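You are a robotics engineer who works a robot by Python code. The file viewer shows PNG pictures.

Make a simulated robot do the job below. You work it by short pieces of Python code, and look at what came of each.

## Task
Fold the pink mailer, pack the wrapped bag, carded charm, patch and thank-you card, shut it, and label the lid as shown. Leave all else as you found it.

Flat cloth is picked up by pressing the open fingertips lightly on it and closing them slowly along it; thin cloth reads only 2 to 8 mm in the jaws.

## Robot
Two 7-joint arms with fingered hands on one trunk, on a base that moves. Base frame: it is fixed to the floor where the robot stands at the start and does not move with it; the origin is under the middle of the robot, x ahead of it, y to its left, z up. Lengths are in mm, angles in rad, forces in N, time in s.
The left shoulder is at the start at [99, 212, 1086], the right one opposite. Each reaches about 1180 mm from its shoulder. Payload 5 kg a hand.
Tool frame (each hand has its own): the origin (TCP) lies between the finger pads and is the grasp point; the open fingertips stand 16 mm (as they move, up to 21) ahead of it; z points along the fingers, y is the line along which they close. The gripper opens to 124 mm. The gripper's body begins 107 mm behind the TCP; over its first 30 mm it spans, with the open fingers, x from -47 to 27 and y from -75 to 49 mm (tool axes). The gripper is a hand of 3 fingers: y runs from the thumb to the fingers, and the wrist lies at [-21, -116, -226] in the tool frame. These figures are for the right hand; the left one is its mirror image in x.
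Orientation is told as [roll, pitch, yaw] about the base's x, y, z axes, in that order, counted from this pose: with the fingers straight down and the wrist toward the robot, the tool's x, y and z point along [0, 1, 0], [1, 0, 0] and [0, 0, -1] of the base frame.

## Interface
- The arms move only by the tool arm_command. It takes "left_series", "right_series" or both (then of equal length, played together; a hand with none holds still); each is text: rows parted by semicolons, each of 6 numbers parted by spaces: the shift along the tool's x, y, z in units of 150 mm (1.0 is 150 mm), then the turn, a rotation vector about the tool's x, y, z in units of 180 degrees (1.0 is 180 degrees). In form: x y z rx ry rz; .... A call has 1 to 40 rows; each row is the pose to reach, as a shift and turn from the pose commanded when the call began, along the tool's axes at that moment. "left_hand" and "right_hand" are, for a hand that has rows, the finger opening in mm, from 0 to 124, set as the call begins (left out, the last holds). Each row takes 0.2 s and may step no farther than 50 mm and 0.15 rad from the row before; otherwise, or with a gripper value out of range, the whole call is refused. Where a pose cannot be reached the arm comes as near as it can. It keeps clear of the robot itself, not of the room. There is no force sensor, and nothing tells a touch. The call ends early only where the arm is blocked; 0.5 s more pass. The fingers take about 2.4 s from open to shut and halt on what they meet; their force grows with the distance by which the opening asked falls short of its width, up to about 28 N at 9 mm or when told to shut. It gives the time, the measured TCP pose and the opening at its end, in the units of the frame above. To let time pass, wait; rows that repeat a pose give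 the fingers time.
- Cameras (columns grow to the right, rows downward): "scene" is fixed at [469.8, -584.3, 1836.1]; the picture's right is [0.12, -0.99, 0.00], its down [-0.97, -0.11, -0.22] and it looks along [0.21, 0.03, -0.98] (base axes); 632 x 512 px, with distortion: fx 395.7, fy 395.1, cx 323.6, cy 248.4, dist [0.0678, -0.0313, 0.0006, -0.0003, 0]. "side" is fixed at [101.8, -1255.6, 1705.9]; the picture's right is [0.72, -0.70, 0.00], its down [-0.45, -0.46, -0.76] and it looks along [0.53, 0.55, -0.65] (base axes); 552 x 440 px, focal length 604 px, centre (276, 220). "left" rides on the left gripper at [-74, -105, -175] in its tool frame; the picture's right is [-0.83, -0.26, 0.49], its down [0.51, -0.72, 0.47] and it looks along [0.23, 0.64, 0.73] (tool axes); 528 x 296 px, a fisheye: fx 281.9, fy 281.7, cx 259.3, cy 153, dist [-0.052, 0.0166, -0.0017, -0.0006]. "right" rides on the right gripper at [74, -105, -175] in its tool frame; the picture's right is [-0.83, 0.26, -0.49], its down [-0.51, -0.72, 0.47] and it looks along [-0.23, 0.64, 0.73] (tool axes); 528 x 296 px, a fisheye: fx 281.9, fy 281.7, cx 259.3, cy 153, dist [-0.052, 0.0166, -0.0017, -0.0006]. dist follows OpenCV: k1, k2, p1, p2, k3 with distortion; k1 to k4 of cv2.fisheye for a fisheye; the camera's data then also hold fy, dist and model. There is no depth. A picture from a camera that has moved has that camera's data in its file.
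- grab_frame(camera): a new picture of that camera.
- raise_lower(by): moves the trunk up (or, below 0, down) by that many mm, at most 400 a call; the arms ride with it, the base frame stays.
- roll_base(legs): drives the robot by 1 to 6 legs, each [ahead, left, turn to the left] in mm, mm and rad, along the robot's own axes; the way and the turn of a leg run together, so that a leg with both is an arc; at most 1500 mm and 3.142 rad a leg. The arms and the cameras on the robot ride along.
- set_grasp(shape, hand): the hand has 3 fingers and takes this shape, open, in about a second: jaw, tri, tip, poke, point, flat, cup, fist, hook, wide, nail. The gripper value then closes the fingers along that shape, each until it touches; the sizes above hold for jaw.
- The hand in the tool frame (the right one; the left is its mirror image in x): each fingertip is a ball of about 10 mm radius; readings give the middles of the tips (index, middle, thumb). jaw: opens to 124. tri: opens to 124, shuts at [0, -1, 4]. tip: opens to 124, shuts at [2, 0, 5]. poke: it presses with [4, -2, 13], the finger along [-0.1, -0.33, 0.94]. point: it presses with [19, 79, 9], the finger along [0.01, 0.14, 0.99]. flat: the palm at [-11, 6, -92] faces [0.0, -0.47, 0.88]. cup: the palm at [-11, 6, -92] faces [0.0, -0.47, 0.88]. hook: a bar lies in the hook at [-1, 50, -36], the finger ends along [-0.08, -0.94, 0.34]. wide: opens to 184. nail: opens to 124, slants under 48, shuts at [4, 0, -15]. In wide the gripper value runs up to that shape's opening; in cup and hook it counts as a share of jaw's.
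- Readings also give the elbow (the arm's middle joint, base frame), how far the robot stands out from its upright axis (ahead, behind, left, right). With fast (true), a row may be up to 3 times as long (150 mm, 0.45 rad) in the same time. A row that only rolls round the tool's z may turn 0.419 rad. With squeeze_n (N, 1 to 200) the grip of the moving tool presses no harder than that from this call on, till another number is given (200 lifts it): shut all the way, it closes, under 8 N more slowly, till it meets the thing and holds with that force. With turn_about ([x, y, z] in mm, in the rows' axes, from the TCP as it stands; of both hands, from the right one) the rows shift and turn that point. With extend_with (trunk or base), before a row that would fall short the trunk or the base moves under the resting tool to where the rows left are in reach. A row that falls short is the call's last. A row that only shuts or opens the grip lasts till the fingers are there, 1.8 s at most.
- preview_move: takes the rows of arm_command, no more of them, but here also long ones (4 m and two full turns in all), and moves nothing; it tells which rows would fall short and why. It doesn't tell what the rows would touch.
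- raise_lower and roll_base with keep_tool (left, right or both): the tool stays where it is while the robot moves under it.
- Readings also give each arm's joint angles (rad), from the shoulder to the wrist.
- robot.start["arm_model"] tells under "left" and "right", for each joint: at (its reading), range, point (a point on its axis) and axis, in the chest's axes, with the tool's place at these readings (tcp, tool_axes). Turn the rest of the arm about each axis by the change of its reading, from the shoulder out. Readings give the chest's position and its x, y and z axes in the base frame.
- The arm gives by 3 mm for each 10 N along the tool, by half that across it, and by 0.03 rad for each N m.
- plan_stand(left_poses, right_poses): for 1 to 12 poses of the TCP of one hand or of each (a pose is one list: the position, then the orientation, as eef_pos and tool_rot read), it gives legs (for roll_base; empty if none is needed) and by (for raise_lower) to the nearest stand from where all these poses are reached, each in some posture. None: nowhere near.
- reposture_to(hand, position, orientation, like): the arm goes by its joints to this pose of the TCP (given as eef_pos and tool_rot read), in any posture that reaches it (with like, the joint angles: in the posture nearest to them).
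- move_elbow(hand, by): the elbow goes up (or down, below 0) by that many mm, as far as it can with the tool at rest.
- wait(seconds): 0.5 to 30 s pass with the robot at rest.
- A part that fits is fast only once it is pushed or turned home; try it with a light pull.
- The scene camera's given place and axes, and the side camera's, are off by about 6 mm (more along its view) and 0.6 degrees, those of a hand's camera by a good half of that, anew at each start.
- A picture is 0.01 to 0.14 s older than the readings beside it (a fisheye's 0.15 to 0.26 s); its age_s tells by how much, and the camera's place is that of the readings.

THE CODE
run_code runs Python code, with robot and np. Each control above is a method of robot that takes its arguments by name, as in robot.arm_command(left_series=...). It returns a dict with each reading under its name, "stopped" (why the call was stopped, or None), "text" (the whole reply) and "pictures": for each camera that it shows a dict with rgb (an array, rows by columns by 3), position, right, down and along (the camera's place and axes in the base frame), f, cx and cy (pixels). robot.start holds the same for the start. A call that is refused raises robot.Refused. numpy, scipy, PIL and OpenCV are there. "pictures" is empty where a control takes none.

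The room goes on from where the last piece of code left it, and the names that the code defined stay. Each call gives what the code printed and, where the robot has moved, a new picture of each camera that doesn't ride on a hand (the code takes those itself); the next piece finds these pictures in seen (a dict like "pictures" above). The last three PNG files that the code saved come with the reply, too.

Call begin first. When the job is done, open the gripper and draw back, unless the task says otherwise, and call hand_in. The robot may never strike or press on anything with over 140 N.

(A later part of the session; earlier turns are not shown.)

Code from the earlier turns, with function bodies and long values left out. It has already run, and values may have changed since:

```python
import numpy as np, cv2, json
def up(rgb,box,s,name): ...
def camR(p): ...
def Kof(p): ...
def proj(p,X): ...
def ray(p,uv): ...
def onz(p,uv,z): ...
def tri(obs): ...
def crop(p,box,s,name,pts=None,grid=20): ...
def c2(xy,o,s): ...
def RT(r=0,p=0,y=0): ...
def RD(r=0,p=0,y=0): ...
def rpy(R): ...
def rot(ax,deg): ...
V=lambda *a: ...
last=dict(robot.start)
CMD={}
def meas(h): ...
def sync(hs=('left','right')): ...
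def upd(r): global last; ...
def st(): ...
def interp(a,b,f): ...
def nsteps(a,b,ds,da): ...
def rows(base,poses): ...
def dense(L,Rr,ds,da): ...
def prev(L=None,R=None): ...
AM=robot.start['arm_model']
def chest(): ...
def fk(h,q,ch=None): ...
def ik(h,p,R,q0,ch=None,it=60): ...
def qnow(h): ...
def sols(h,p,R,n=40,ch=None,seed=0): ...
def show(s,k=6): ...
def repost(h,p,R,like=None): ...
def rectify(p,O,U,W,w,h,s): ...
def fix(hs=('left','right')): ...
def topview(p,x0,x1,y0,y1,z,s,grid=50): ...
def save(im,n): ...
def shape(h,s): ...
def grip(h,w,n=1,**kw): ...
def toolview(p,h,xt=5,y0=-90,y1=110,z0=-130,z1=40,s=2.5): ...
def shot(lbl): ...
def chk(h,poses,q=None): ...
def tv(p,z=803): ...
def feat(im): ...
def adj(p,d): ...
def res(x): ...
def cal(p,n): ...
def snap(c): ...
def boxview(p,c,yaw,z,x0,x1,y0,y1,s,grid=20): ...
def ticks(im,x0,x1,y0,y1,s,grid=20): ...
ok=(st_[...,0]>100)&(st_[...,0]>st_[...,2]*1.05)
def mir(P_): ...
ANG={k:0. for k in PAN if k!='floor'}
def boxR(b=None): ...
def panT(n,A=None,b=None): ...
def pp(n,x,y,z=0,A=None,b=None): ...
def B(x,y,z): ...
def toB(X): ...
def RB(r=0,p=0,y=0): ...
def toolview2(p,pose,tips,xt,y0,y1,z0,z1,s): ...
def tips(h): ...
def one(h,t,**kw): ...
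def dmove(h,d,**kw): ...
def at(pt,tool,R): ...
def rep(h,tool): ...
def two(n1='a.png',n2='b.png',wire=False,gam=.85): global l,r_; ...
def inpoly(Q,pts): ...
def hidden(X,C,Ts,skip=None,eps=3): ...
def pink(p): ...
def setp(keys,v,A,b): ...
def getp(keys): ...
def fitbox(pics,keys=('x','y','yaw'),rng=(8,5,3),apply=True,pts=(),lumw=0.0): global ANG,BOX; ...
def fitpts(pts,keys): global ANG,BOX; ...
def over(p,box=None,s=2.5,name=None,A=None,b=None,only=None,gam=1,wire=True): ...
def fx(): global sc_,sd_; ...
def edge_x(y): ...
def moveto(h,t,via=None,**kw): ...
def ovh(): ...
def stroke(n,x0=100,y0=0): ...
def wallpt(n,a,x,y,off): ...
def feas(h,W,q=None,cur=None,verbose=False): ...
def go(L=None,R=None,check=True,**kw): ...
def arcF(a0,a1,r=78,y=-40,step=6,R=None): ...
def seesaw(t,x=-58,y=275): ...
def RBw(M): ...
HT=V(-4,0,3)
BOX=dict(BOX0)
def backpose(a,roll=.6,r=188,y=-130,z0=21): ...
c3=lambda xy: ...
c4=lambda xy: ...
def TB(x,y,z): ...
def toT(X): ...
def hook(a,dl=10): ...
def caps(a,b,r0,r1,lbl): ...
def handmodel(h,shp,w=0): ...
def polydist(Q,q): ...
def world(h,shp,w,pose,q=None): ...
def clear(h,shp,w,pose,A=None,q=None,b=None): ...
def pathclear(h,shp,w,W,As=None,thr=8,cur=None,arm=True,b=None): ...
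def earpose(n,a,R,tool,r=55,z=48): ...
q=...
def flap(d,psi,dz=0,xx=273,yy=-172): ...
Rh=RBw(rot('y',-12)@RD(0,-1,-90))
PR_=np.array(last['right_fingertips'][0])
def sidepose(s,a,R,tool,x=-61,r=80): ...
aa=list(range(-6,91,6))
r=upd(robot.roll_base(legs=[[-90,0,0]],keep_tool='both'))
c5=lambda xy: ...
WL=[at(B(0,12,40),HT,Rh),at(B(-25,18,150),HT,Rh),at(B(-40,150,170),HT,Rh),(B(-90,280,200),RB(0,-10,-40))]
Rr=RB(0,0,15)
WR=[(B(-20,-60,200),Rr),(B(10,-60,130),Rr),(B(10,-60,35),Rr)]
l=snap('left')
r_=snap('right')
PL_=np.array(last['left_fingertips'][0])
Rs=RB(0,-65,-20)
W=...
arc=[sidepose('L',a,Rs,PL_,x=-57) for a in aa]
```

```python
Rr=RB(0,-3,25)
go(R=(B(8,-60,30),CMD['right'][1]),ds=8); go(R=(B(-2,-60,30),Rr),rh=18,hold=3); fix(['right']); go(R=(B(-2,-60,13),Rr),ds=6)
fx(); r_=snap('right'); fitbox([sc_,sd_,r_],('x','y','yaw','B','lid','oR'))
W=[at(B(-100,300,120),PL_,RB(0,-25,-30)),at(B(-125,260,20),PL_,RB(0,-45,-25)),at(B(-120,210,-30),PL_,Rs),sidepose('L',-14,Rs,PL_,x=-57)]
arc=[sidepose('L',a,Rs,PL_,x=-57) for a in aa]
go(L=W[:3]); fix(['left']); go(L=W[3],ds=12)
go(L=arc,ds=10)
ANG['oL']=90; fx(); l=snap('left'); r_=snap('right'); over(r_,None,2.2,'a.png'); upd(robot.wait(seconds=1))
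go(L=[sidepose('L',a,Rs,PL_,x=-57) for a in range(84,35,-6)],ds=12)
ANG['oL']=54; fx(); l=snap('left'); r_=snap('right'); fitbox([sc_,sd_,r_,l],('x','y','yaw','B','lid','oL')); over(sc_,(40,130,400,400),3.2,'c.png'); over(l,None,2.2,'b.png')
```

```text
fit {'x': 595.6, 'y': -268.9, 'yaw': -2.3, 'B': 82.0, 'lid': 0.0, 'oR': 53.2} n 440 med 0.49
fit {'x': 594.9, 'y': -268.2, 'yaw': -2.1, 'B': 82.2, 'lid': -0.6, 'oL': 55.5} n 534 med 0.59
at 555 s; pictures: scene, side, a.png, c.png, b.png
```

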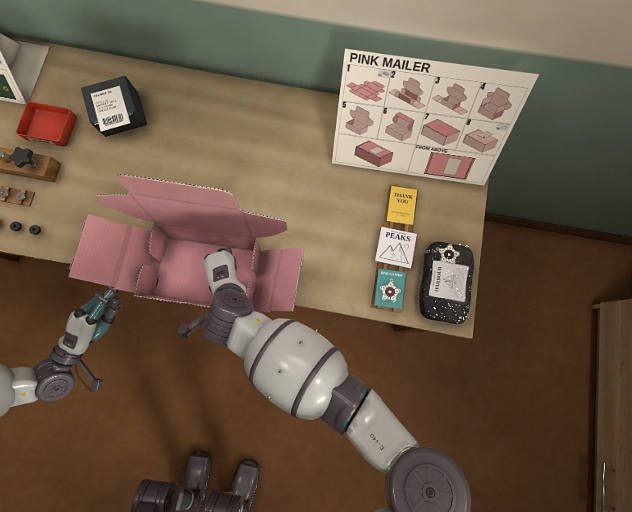

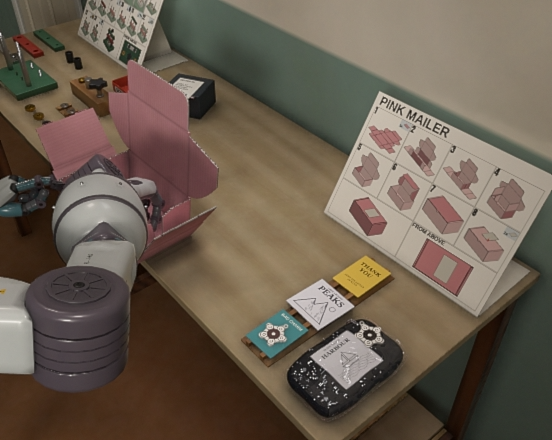

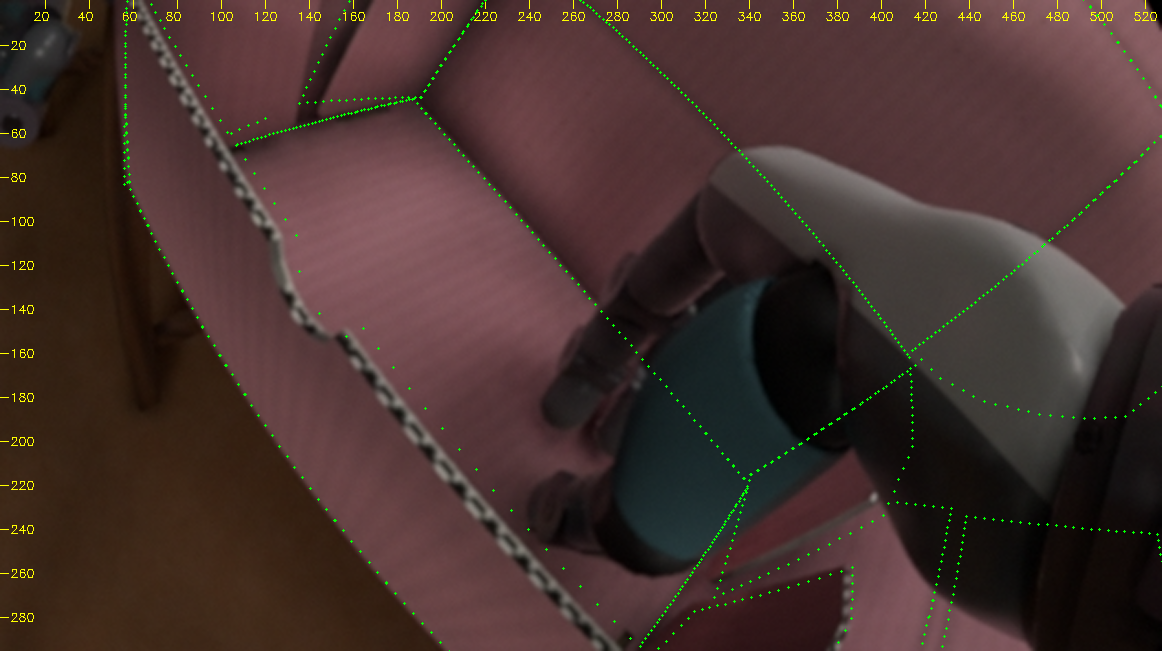

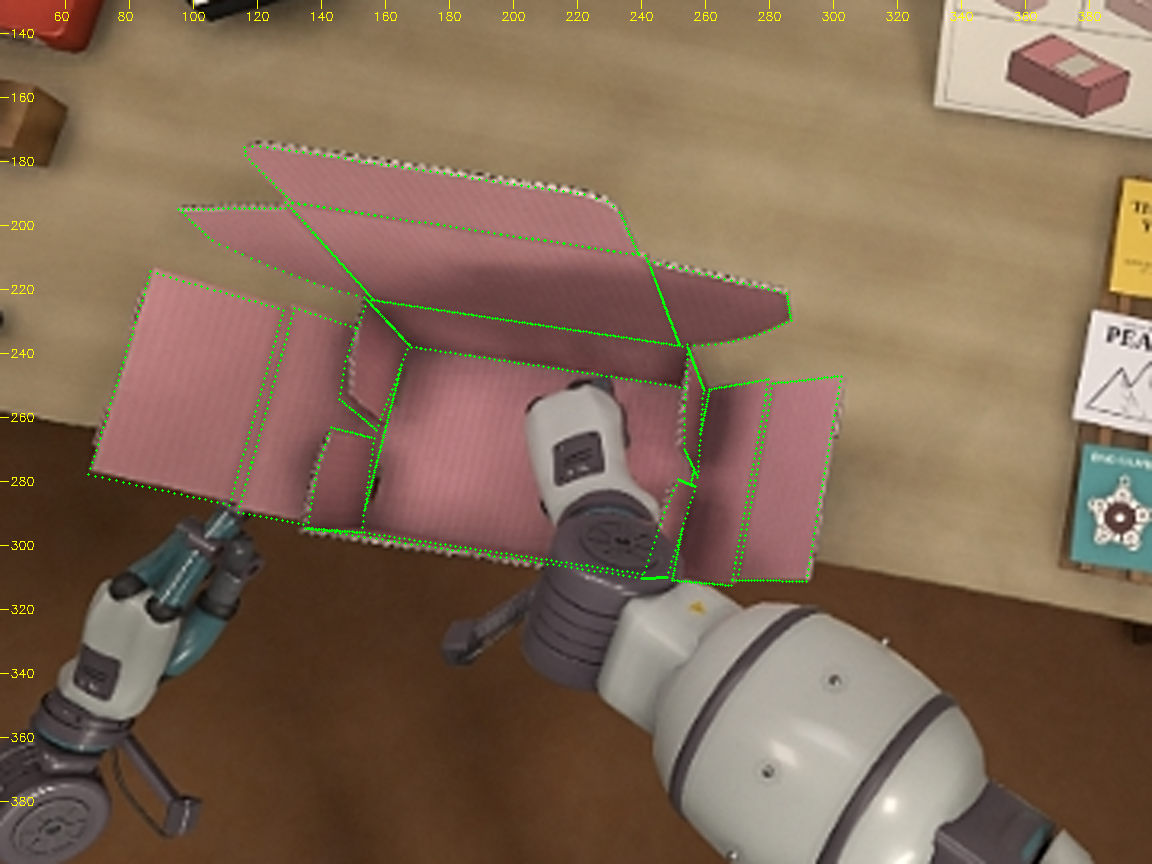

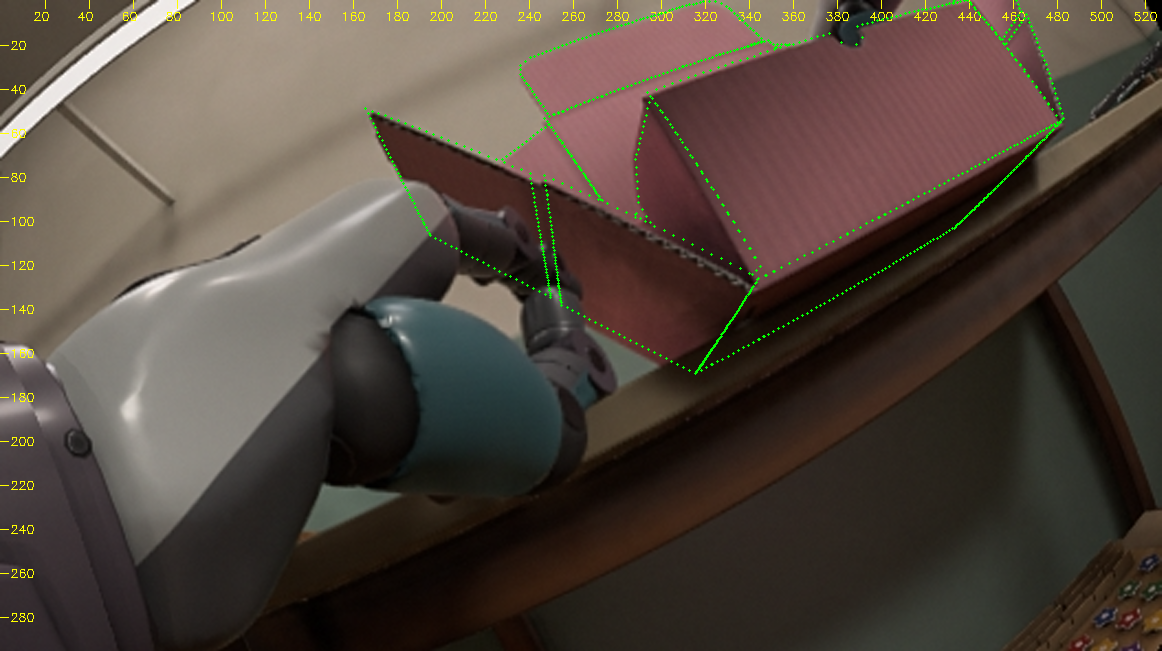

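```python
def rollpose(s,o,beta,w,b=68,pmin=-55,x=-8,zt=None):
    sg=1 if s=='L' else -1; A=dict(ANG); A.update({'o'+s:o,'r'+s:beta/2,'i'+s:beta/2})
    f=toB(pp('i'+s,0,sg*(231+b),-11,A)); fs,fz=sg*f[1],f[2]; d=w+20.
    ts=126.5+11.5
    if abs(ts-fs)<d and ts>fs:
        dz=np.sqrt(d*d-(ts-fs)**2)
        if zt is not None and zt>fz: dz=-dz
        pit=-np.degrees(np.arctan2(dz,ts-fs))
    else: pit=pmin if ts<=fs else 0
    if zt is not None: pit=-np.degrees(np.arctan2(fz-zt,ts-fs)); d=np.hypot(fz-zt,ts-fs)
    pit=max(pit,pmin); R=RB(0,pit,-90*sg)
    return at(B(x,sg*fs,fz),V(0,d/2,4.5),R),d-20,pit,{'o'+s:o,'r'+s:beta/2,'i'+s:beta/2}
def rollplan(s):
    o0=ANG['o'+s]
    P1=[rollpose(s,o0-10,0,74,pmin=-60)]+[rollpose(s,o,be,74,pmin=-58) for o,be in((o0,0),(o0+5,8),(o0+12,16),(75,20),(82,22),(89,24))]
    P2=[rollpose(s,89.5,be,74) for be in(32,40,50,60,70,80,90)]
    P3=[rollpose(s,89.5,be,0,zt=zt) for be,zt in((100,82),(112,78),(124,72),(136,62),(147,52),(157,44),(165,38),(171,35))]
    return P1,P2,P3
P1,P2,P3=rollplan('L')
for p in P1+P2+P3: print(toB(p[0][0]),round(p[1]),round(p[2]),p[3])
Wa=[at(B(-130,220,40),PL_,Rs),at(B(-130,330,130),PL_,RB(0,-35,-50)),(B(-40,340,170),RB(0,-55,-85)),P1[0][0]]
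feas('left',Wa+[p[0] for p in P1+P2+P3],verbose=True)
pathclear('left','jaw',74,[p[0] for p in P1+P2],[p[3] for p in P1+P2],cur=P1[0][0],thr=10)
for p in P3: print({k:round(v) for k,v in clear('left','jaw',p[1],p[0],{**ANG,**p[3]}).items() if v<6 and k[1][0] not in 'e'})
chk('left',Wa+[P1[-1][0],P2[-1][0],P3[-1][0]])
```

```text
[ -8.  282.6  78.1] 74 -60 {'oL': np.float64(45.52904286815287), 'rL': 0.0, 'iL': 0.0}
[ -8.  261.9  99.7] 74 -58 {'oL': np.float64(55.52904286815287), 'rL': 0.0, 'iL': 0.0}
[ -8.  241.3 114.2] 74 -58 {'oL': np.float64(60.52904286815287), 'rL': 4.0, 'iL': 4.0}
[ -8.  212.8 127. ] 74 -58 {'oL': np.float64(67.52904286815287), 'rL': 8.0, 'iL': 8.0}
[ -8.  186.  133.6] 74 -58 {'oL': 75, 'rL': 10.0, 'iL': 10.0}
[ -8.  162.6 135.9] 74 -58 {'oL': 82, 'rL': 11.0, 'iL': 11.0}
[ -8. 139. 135.] 74 -58 {'oL': 89, 'rL': 12.0, 'iL': 12.0}
[ -8.  129.8 133.2] 74 -55 {'oL': 89.5, 'rL': 16.0, 'iL': 16.0}
[ -8.  120.7 128.8] 74 -55 {'oL': 89.5, 'rL': 20.0, 'iL': 20.0}
[ -8.  112.4 123.5] 74 -52 {'oL': 89.5, 'rL': 25.0, 'iL': 25.0}
[ -8.  107.5 119.2] 74 -44 {'oL': 89.5, 'rL': 30.0, 'iL': 30.0}
[ -8.  103.4 113.6] 74 -37 {'oL': 89.5, 'rL': 35.0, 'iL': 35.0}
[ -8.  100.2 106.6] 74 -31 {'oL': 89.5, 'rL': 40.0, 'iL': 40.0}
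[-8.  98.1 97.9] 74 -27 {'oL': 89.5, 'rL': 45.0, 'iL': 45.0}
[-8.  96.4 96.7] 68 -14 {'oL': 89.5, 'rL': 50.0, 'iL': 50.0}
[-8.  96.5 87.3] 65 -7 {'oL': 89.5, 'rL': 56.0, 'iL': 56.0}
[-8.  98.1 77.2] 60 -1 {'oL': 89.5, 'rL': 62.0, 'iL': 62.0}
[ -8.  101.3  65.6] 53 1 {'oL': 89.5, 'rL': 68.0, 'iL': 68.0}
[ -8.  105.6  55.4] 45 2 {'oL': 89.5, 'rL': 73.5, 'iL': 73.5}
[ -8.  110.2  47.4] 35 2 {'oL': 89.5, 'rL': 78.5, 'iL': 78.5}
[ -8.  114.4  41.8] 27 2 {'oL': 89.5, 'rL': 82.5, 'iL': 82.5}
[ -8.  117.7  38.8] 20 2 {'oL': 89.5, 'rL': 85.5, 'iL': 85.5}
infeasible left waypoint 1 [2.29, 1.5, -2.57, 2.06, -1.86, -0.58, 3.0]
left clear: middle2/iL -4@0, middletip/iL -3@0, thumbtip/eFL -2@13, index2/iL -1@0, indextip/iL -1@0, thumbtip/oL 0@12, middle1/iL 6@0, thumbtip/rL 7@9, index1/iL 9@0, thumb2/eFL 10@13
{(np.str_('thumbtip'), 'oL'): 0, (np.str_('indextip'), 'iL'): 0, (np.str_('middletip'), 'iL'): 0}
{(np.str_('thumbtip'), 'oL'): 0, (np.str_('indextip'), 'iL'): 0, (np.str_('middletip'), 'iL'): 0}
{(np.str_('thumb2'), 'oL'): 5, (np.str_('thumbtip'), 'oL'): 0, (np.str_('thumb2'), 'rL'): 5, (np.str_('indextip'), 'iL'): 0, (np.str_('middletip'), 'iL'): 0}
{(np.str_('thumb2'), 'oL'): 5, (np.str_('thumbtip'), 'oL'): 0, (np.str_('thumb2'), 'rL'): 5, (np.str_('indextip'), 'iL'): 0, (np.str_('middletip'), 'iL'): 0}
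{(np.str_('thumbtip'), 'oL'): 0, (np.str_('indextip'), 'iL'): 0, (np.str_('middletip'), 'iL'): 0}
{(np.str_('thumbtip'), 'oL'): 0, (np.str_('indextip'), 'iL'): 0, (np.str_('middletip'), 'iL'): 0}
{(np.str_('thumbtip'), 'oL'): 0, (np.str_('indextip'), 'iL'): 0, (np.str_('middletip'), 'iL'): 0}
{(np.str_('thumbtip'), 'oL'): 0, (np.str_('indextip'), 'iL'): 0, (np.str_('middletip'), 'iL'): 0}
left True [1.52, 1.16, -2.11, 1.99, -1.47, -1.28, 2.49] elb [ 125.3  388.5 1083.8] wr [223.8 103.2 759.5]
left False [-0.14, 2.22, -0.27, 2.01, -1.71, -0.89, 3.0] elb [ 142.3  348.6 1420.4] wr [ 348.1  280.2 1034.1]
left False [-0.56, 2.57, -0.27, 1.69, -1.91, -1.73, 3.0] elb [ 302.7  221.2 1376.7] wr [445.6 303.1 965.4]
left False [-0.78, 2.57, -0.05, 1.55, -1.92, -1.69, 3.0] elb [ 332.8  213.1 1294.4] wr [483.9 249.5 879.5]
left False [-0.68, 2.57, 0.18, 1.79, -1.8, -1.34, 3.0] elb [ 326.2  206.5 1337.1] wr [476.2  99.  934.4]
left False [-0.56, 2.57, 0.35, 1.93, -1.67, -0.56, 3.0] elb [ 310.7  202.4 1385.5] wr [ 475.8    4.3 1025.2]
left False [-0.96, 2.43, 1.1, 1.55, -0.89, 0.79, 2.05] elb [ 322.4  240.8 1238.7] wr [ 616.6  -43.2 1068. ]
at 555 s; pictures: none, as the robot has not moved
```

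```python
def bestpost(h,W,n=30,k=5):
    rg=np.array(AM[h]['range']); out=[]
    for m,q0,e in sols(h,*W[0],n=n):
        q=q0.copy(); cur=W[0]; mm=m; ez=e[2]; ok=True
        for t in W[1:]:
            ns=nsteps(cur,t,50,.2)
            for j in range(ns):
                q,o=ik(h,*interp(cur,t,(j+1)/ns),q,it=30); ok&=o
            if not ok: break
            mm=min(mm,np.minimum(q-rg[:,0],rg[:,1]-q).min()); ez=min(ez,fk(h,q)[2][3][2]); cur=t
        if ok: out.append((mm,ez,q0,q))
    out.sort(key=lambda x:-x[0])
    for mm,ez,q0,q in out[:k]: print('%.2f'%mm,round(ez),np.round(q0,2).tolist(),np.round(q,2).tolist())
    return out
def rollplan(s,pm=-50):
    o0=ANG['o'+s]
    P1=[rollpose(s,o0-12,0,74,pmin=pm)]+[rollpose(s,o,be,74,pmin=pm) for o,be in((o0,0),(o0+5,8),(o0+12,16),(75,20),(82,22),(89,24))]
    P2=[rollpose(s,89.5,be,74,pmin=pm) for be in(32,40,50,60,70,80)]+[rollpose(s,89.5,90,74,b=70,pmin=pm)]
    P3=[rollpose(s,89.5,be,0,zt=zt) for be,zt in((100,82),(112,78),(124,72),(136,62),(147,52),(157,44),(165,38),(171,35))]
    return P1,P2,P3
P1,P2,P3=rollplan('L')
pre=(B(-60,330,200),RB(0,-35,-75))
o=bestpost('left',[pre,P1[0][0],P1[3][0],P1[-1][0],P2[-1][0],P3[-1][0]],n=40,k=10)
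print(qnow('left'))
```

```text
0.52 965 [1.15, 1.19, -0.59, 1.65, -0.72, 1.08, 1.89] [1.61, 0.73, -1.19, 1.55, -1.45, 1.21, 2.26]
0.49 950 [1.09, 1.15, -0.49, 1.65, -0.78, 1.12, 1.93] [1.56, 0.72, -1.1, 1.55, -1.5, 1.26, 2.26]
0.46 931 [1.03, 1.09, -0.36, 1.65, 2.28, -1.17, -1.16] [1.49, 0.69, -1.0, 1.55, 1.59, -1.32, -0.88]
0.22 855 [0.96, 0.66, 0.14, 1.65, 1.82, -1.59, -0.94] [1.24, 0.46, -0.51, 1.55, 1.27, -1.65, -0.93]
0.15 845 [0.98, 0.55, 0.24, 1.65, 1.72, -1.7, -0.92] [1.2, 0.38, -0.41, 1.55, 1.18, -1.73, -0.96]
0.15 845 [0.98, 0.55, 0.24, 1.65, -1.42, 1.7, 2.22] [1.2, 0.38, -0.4, 1.55, -1.97, 1.73, 2.18]
0.14 845 [0.98, 0.54, 0.24, 1.65, -1.43, 1.71, 2.22] [1.19, 0.38, -0.4, 1.55, -1.97, 1.74, 2.18]
0.00 1162 [2.38, 1.28, -2.16, 1.65, -0.1, 0.91, 1.43] [2.47, 0.5, -2.57, 1.55, -0.2, 0.6, 1.59]
0.00 1251 [-0.27, 2.36, -0.02, 1.65, 0.78, 1.11, 0.77] [-0.74, 2.57, 0.72, 1.55, -0.44, 0.64, 1.76]
0.00 1256 [-0.27, 2.42, -0.08, 1.65, 0.85, 1.16, 0.73] [-0.74, 2.57, 0.72, 1.55, -0.44, 0.64, 1.76]
[ 1.6  1.1 -2.1  1.9 -1.4 -1.2  2.5]
at 555 s; pictures: none, as the robot has not moved
```

```python
go(L=[at(B(-130,220,40),PL_,Rs),at(B(-130,400,200),PL_,RB(0,-45,-25))]); shape('left','jaw')
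tg=(B(-130,400,250),RB(0,-35,-65))
q,ok=ik('left',*tg,[1.45,1.3,-1.0,1.65,-0.5,1.0,1.75]); print(ok,q.round(2).tolist(),fk('left',q)[2][3])
r=repost('left',*tg,like=q); st(); print(qnow('left').round(2).tolist(),last['left_elbow'])
feas('left',[pre]+[p[0] for p in P1+P2+P3],verbose=True)
go(L=[pre,(P1[0][0][0]+V(0,25,15),P1[0][0][1])],lh=74); fix(['left']); print(qnow('left').round(2).tolist(),last['left_elbow'],last['left_fingertips'])
l=snap('left'); over(l,None,2.2,'b.png')
```

```text
infeasible left waypoint 1 [0.69, 1.88, -0.93, 2.18, -1.57, -0.64, 3.0]
Traceback (most recent call last):
  File "code72", line 2, in <module>
    go(L=[at(B(-130,220,40),PL_,Rs),at(B(-130,400,200),PL_,RB(0,-45,-25))]); shape('left','jaw')
    ~~^^^^^^^^^^^^^^^^^^^^^^^^^^^^^^^^^^^^^^^^^^^^^^^^^^^^^^^^^^^^^^^^^^^^^
  File "code35", line 17, in go
    if w is not None and not feas(h,w): raise RuntimeError('not moved')
                                        ^^^^^^^^^^^^^^^^^^^^^^^^^^^^^^^
RuntimeError: not moved
at 555 s; pictures: none, as the robot has not moved
```

```python
go(L=[at(B(-130,220,40),PL_,Rs),at(B(-150,300,90),PL_,RB(0,-40,-20)),at(B(-130,360,220),PL_,RB(0,-15,-25))]); shape('left','jaw')
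tg=(B(-130,400,250),RB(0,-35,-65))
q,ok=ik('left',*tg,[1.45,1.3,-1.0,1.65,-0.5,1.0,1.75]); print(ok,q.round(2).tolist(),fk('left',q)[2][3])
r=repost('left',*tg,like=q); st(); print(qnow('left').round(2).tolist(),last['left_elbow'])
feas('left',[pre]+[p[0] for p in P1+P2+P3],verbose=True)
go(L=[pre,(P1[0][0][0]+V(0,25,15),P1[0][0][1])],lh=74); fix(['left']); print(qnow('left').round(2).tolist(),last['left_elbow'],last['left_fingertips'])
l=snap('left'); over(l,None,2.2,'b.png')
```

```text
True [1.36, 1.58, -0.97, 1.83, -0.34, 0.87, 1.7] [ -16.9  449.1 1216.4]
left [ 479.5  136.6 1049.9] [ -0.1 -34.9 -67. ] w 121.5 jaw err [-0.4  0.2  0.1] 0.1
right [ 591.8 -327.4  820.5] [ 0.  -2.9 22.6] w 21.0 jaw err [ 0.5 -0.7  7.7] 0.1
t 562.5 stopped None
[1.21, 1.58, -0.82, 1.83, -0.34, 0.87, 1.7] [-16.7, 447.3, 1218.8]
left ok margin 0.57 lowest elbow 993 [1.74, 0.76, -1.4, 1.55, -1.33, 1.09, 2.23]
[1.36, 0.93, -0.93, 1.13, -0.43, 1.46, 1.43] [193.1, 323.8, 1029.8] [[-7.9, 47.4, 5.5], [14.9, 46.9, 5.9], [0.2, -47.6, 3.4]]
at 565 s; pictures: scene, side, b.png
```

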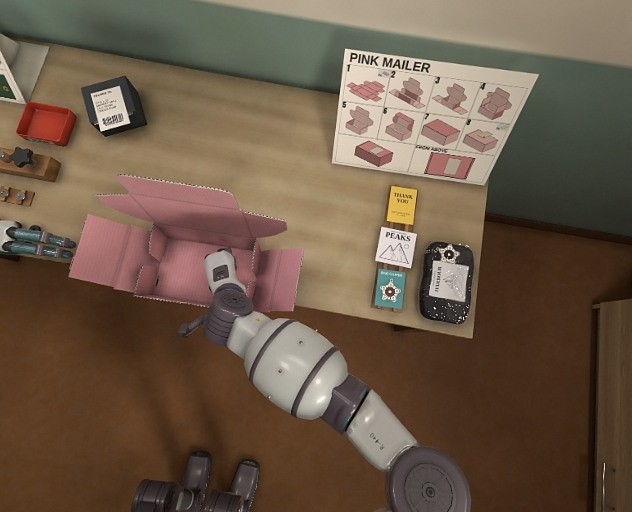

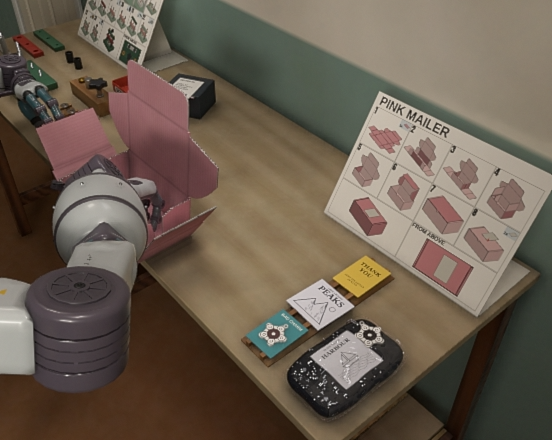

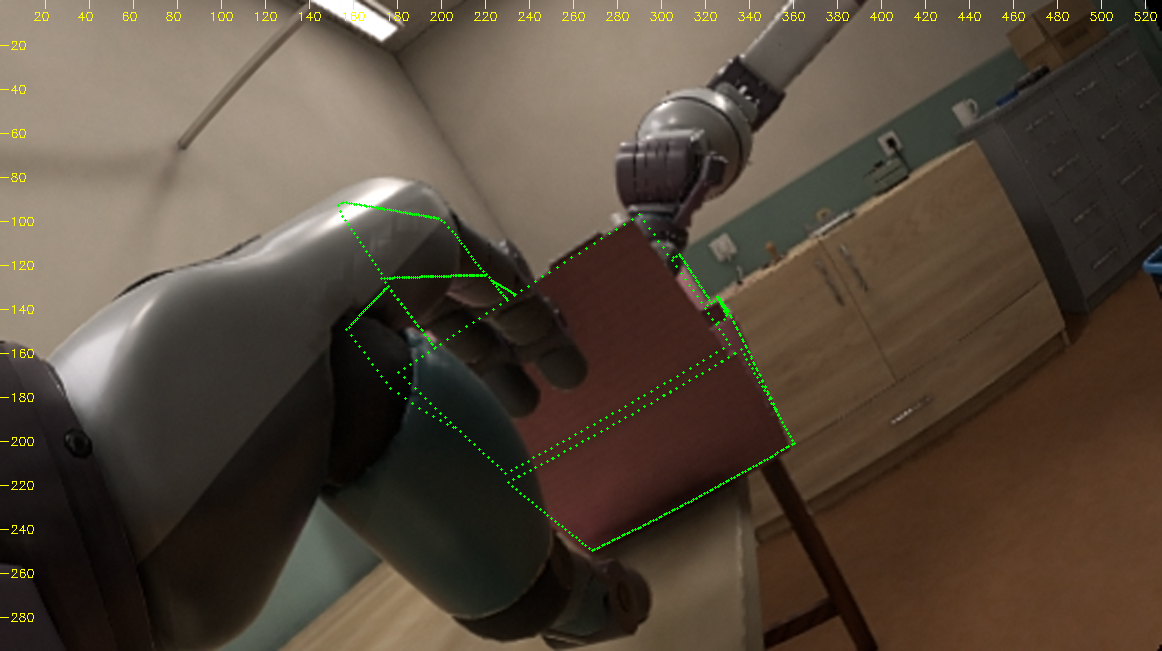

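```python
def look(keys=None,cams=('sc','sd','l','r'),scb=(90,170,330,350),sdb=(20,50,240,280)):
    global l,r_
    fx(); l=snap('left'); r_=snap('right'); D_=dict(sc=sc_,sd=sd_,l=l,r=r_)
    if keys: fitbox([D_[c] for c in cams],keys)
    a=over(sc_,scb,720/(scb[3]-scb[1])); b=over(sd_,sdb,720/(sdb[3]-sdb[1])); h=min(a.shape[0],b.shape[0]); save(np.hstack([a[:h],b[:h]]),'a.png')
    over(l,None,2.2,'b.png',gam=.8); over(r_,None,2.2,'c.png',gam=.8)
go(L=[p[0] for p in P1[1:]+P2[:4]],ds=10,da=.07); ANG.update(P2[3][3]); look(); st(); print(last['left_fingertips'])
```

```text
left [ 590.7 -158.7  915.1] [  0.2 -43.9 -92.5] w 74.7 jaw err [-0.2  1.8 -3.9] 0.4
right [ 591.6 -326.7  820.2] [-0.  -2.8 22.6] w 19.1 jaw err [ 0.3 -0.   7.4] 0.3
t 571.5 stopped None
[[-8.8, 46.9, 5.2], [15.3, 47.9, 4.4], [0.2, -47.6, 3.4]]
at 571 s; pictures: scene, side, a.png, b.png, c.png
```

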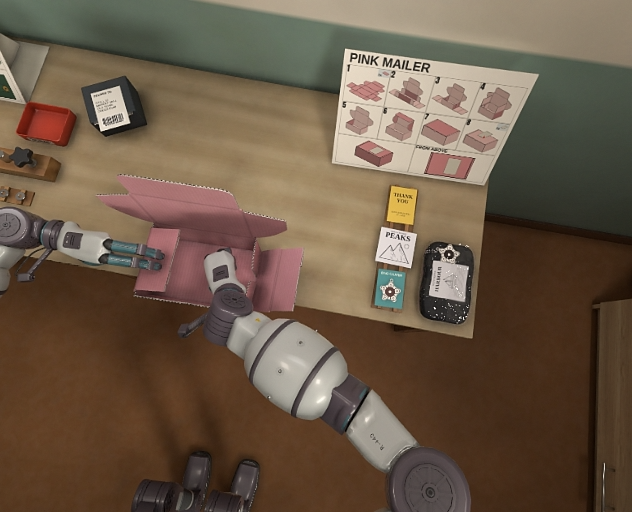

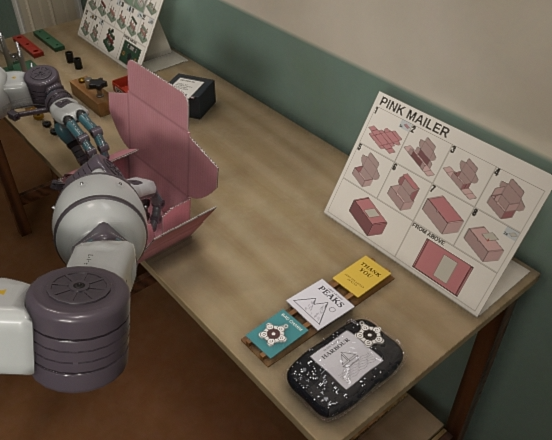

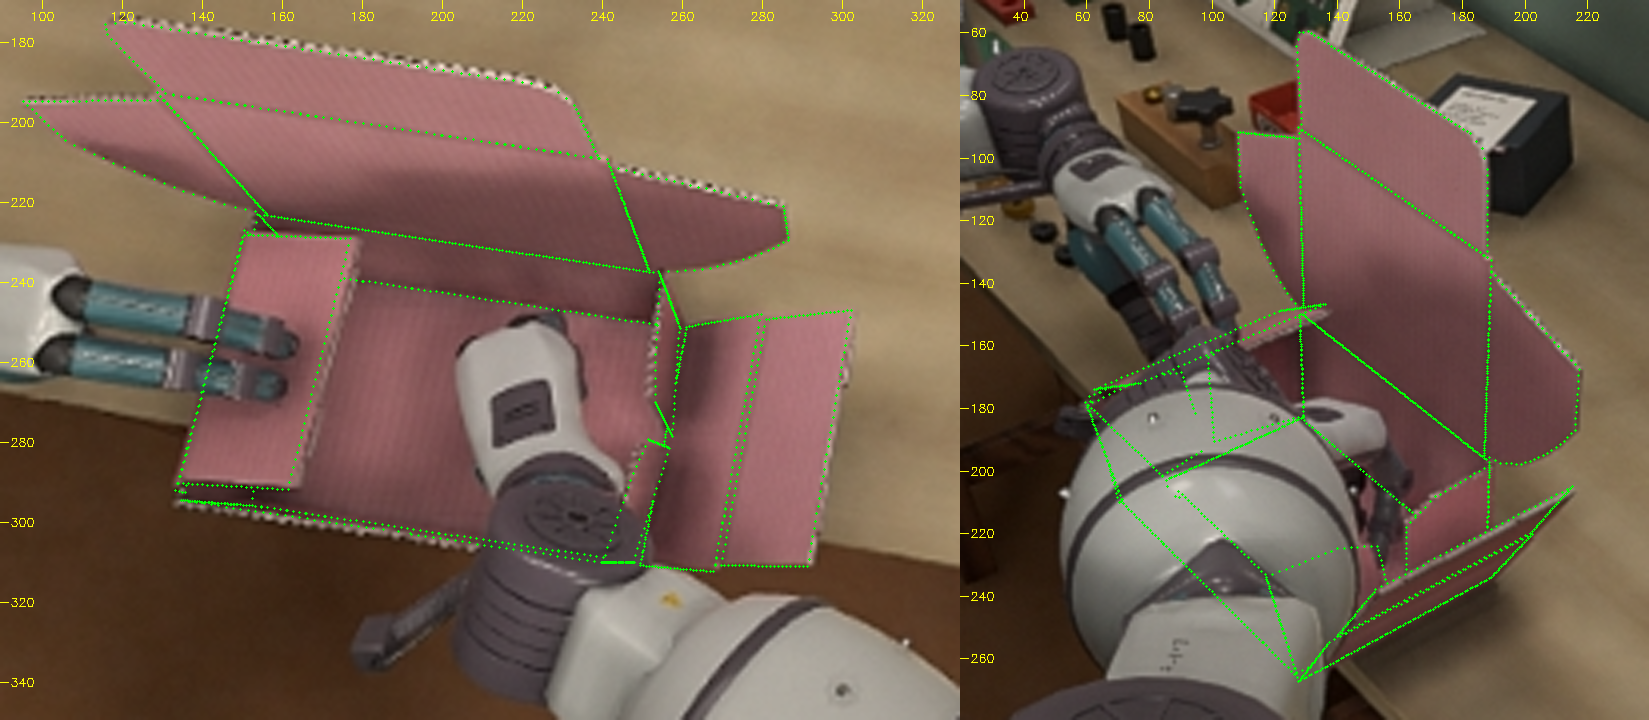

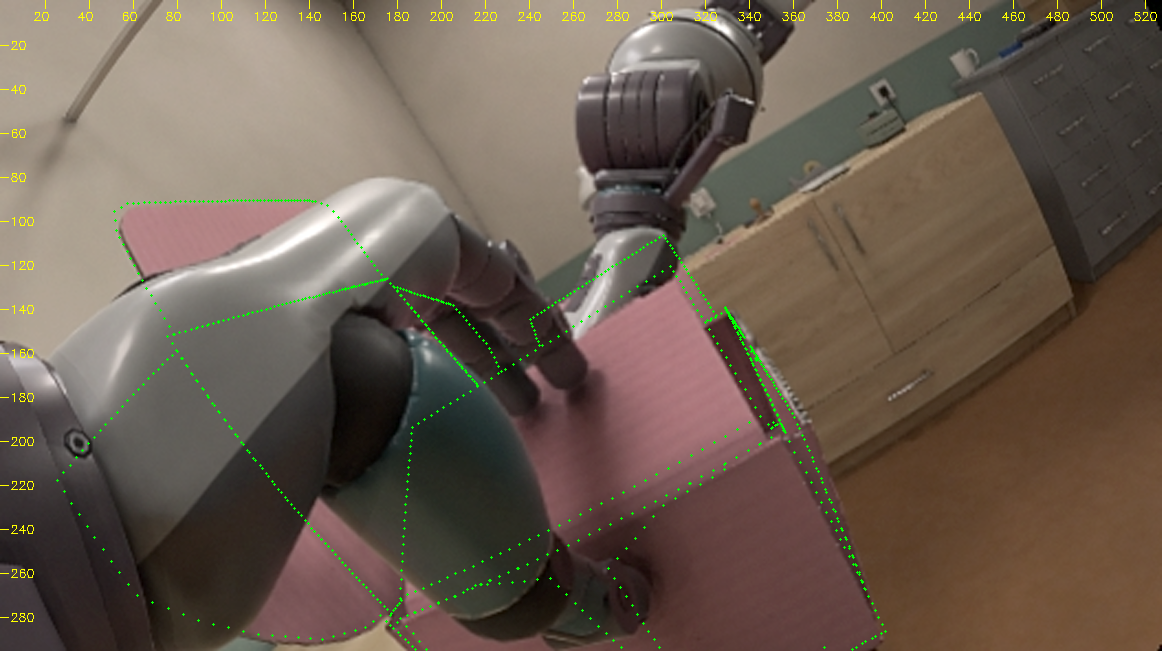

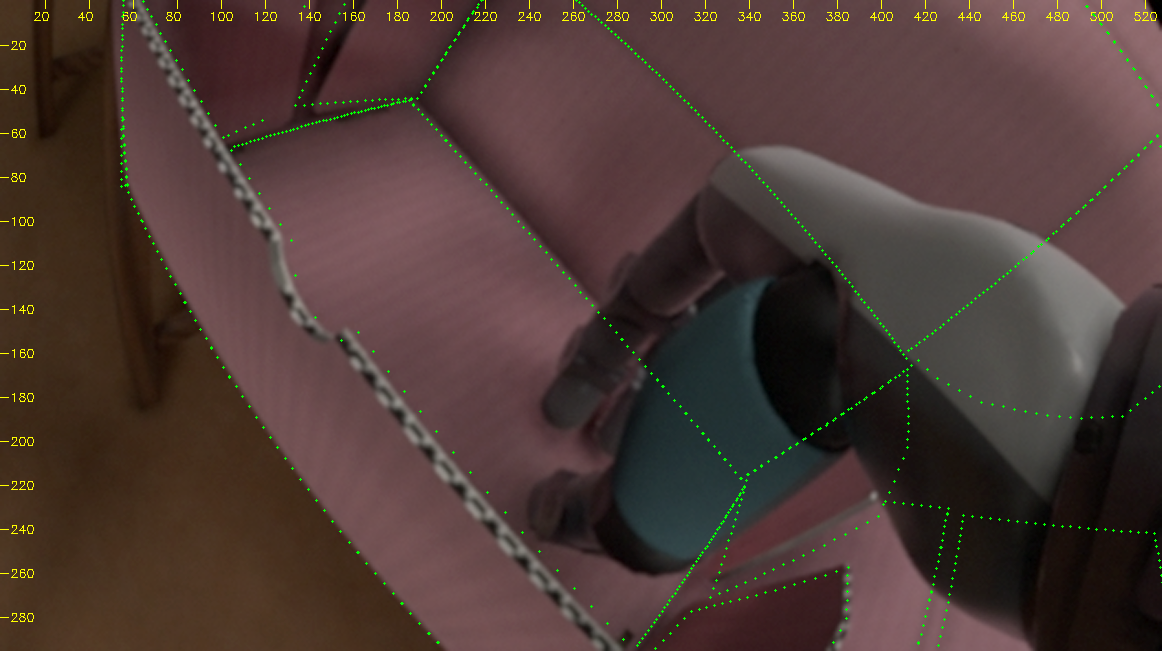

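```python
sync(['left'])
go(L=[p[0] for p in P2[4:]],ds=8,da=.06); st()
for p in P3[:4]:
    sync(['left']); go(L=p[0],lh=round(p[1]),ds=4,da=.05); print(toB(meas('left')[0])-toB(p[0][0]),last['left_width'],p[1])
ANG.update(P3[3][3]); look(); st(); print(last['left_fingertips'])
```

```text
left [ 589.2 -171.1  901.6] [  0.1 -23.9 -92.1] w 74.3 jaw err [-1.3 -0.1  1.7] 0.3
right [ 590.8 -327.1  821.4] [-0.  -2.8 22.6] w 18.7 jaw err [-0.5 -0.4  8.6] 0.3
t 573.3 stopped None
[2.1 0.4 0.1] 64.3 67.71532466273146
[-1.3 -0.4 -0.1] 64.3 64.69823124105041
[0.9 1.5 1.6] 56.1 60.03272506201266
[-0.7 -0.6  0.5] 52.7 53.110550946203034
left [ 589.9 -167.2  865.9] [  0.5   1.3 -92.4] w 52.7 jaw err [-0.8 -0.6  0.5] 0.6
right [ 591.2 -326.1  820.4] [ 0.1 -2.8 22.6] w 17.8 jaw err [-0.1  0.6  7.6] 0.2
t 578.1 stopped None
[[-7.6, 34.3, 4.6], [16.2, 36.0, 5.5], [0.0, -39.2, 4.8]]
at 578 s; pictures: scene, side, a.png, b.png, c.png
```

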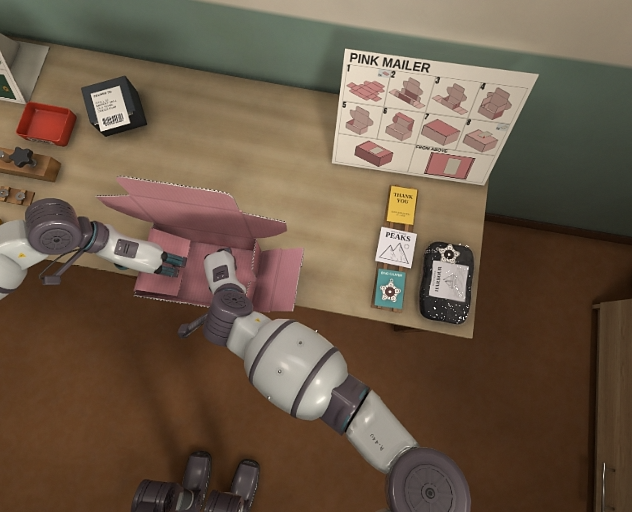

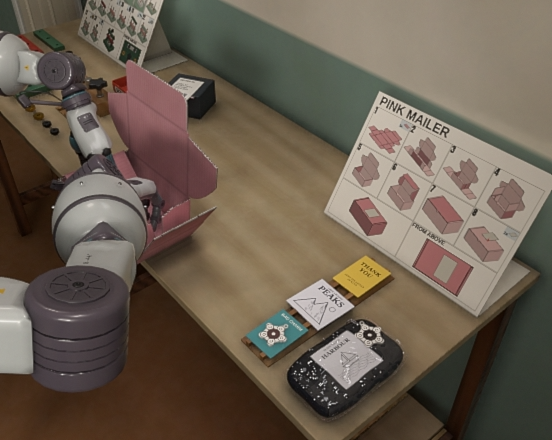

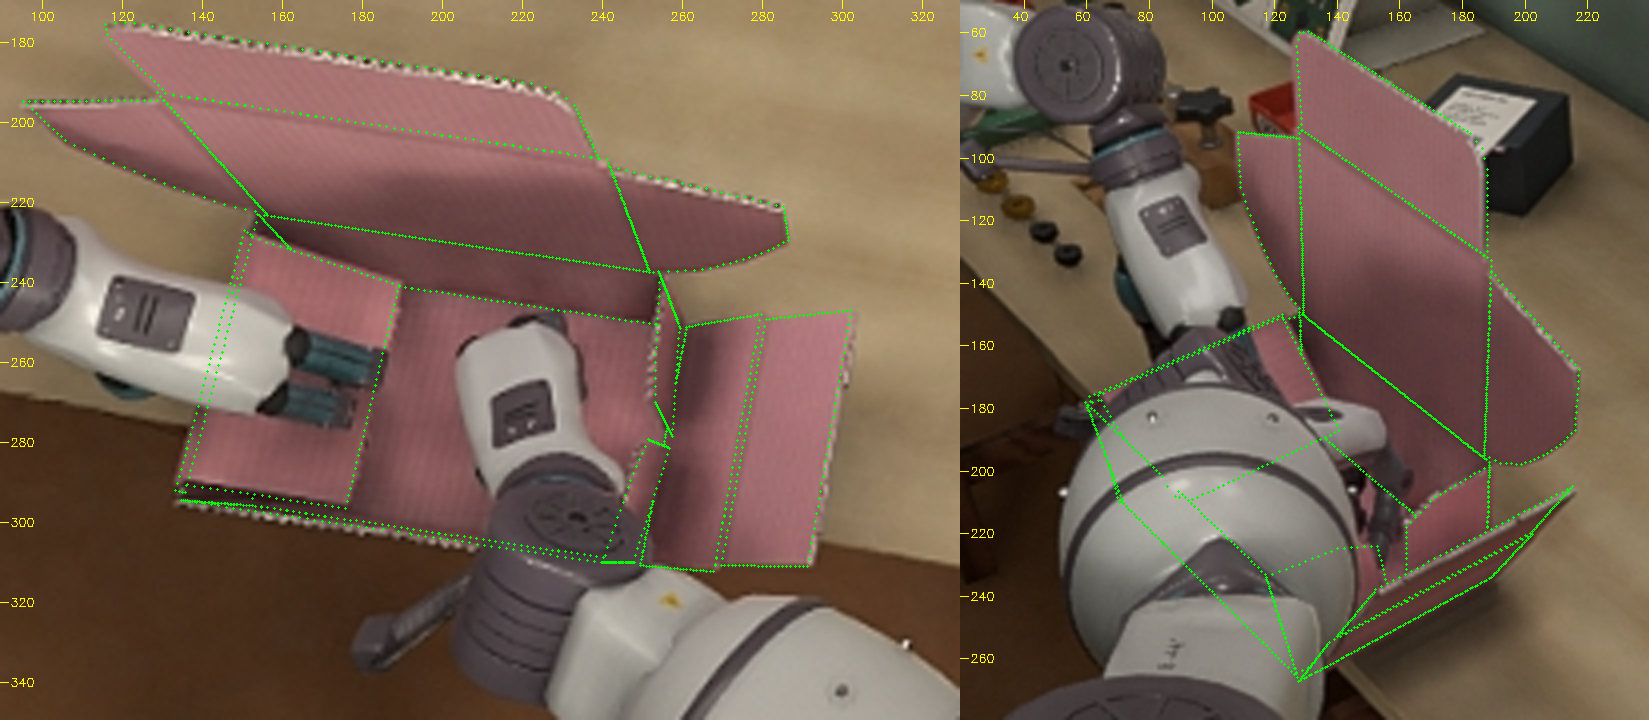

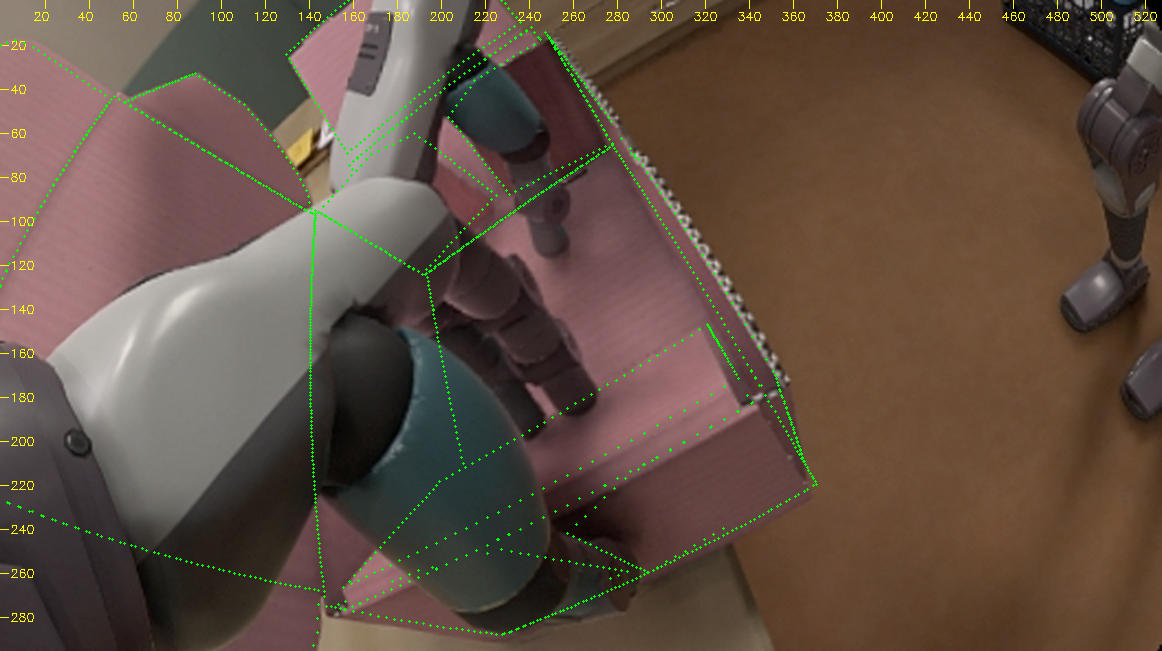

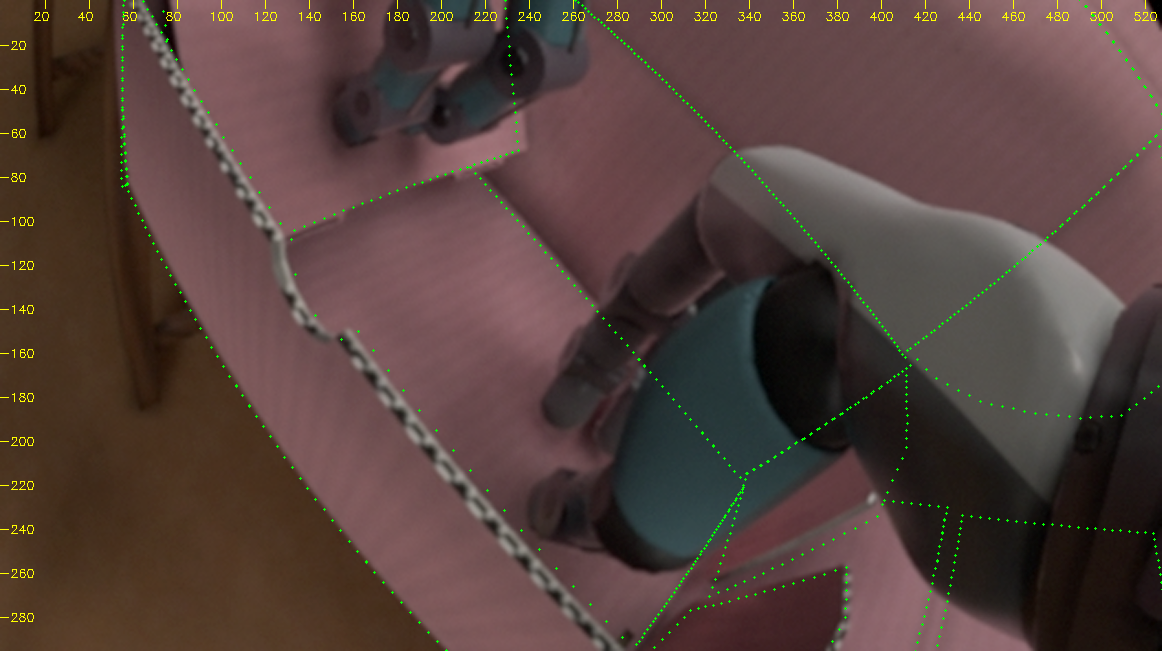

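```python
for p in P3[4:]:
    sync(['left']); go(L=(p[0][0]+rot('z',BOX['yaw'])@V(0,-1.5,0),p[0][1]),lh=round(p[1]),ds=3,da=.05); print(toB(meas('left')[0])-toB(p[0][0]),last['left_width'],p[1],last['left_fingertips'])
ANG.update(P3[-1][3]); look(); st()
```

```text
[ 0.6 -3.   0. ] 40.0 44.56927009058916 [[-8.7, 27.9, 5.2], [16.6, 30.1, 3.7], [1.0, -30.2, 2.5]]
[-2.1 -3.  -3.1] 31.8 35.23678784138554 [[-7.8, 25.7, 5.6], [15.2, 27.1, 5.0], [-0.4, -26.7, 4.4]]
[ 0.5 -0.4  0.1] 25.7 26.872044182004636 [[-8.0, 20.9, 4.0], [15.4, 21.9, 4.2], [-1.5, -20.5, 3.0]]
[0.6 0.  0.4] 21.4 20.221804393575496 [[-7.9, 16.3, 2.3], [15.1, 17.9, 3.6], [-0.4, -13.6, 0.9]]
left [ 591.9 -150.2  839. ] [  0.2   2.1 -92.3] w 21.4 jaw err [0.7 1.5 0.4] 0.3
right [ 591.2 -325.8  820.8] [ 0.1 -2.8 22.6] w 18.9 jaw err [-0.1  0.9  8. ] 0.2
t 582.9 stopped None
at 583 s; pictures: scene, side, a.png, b.png, c.png
```

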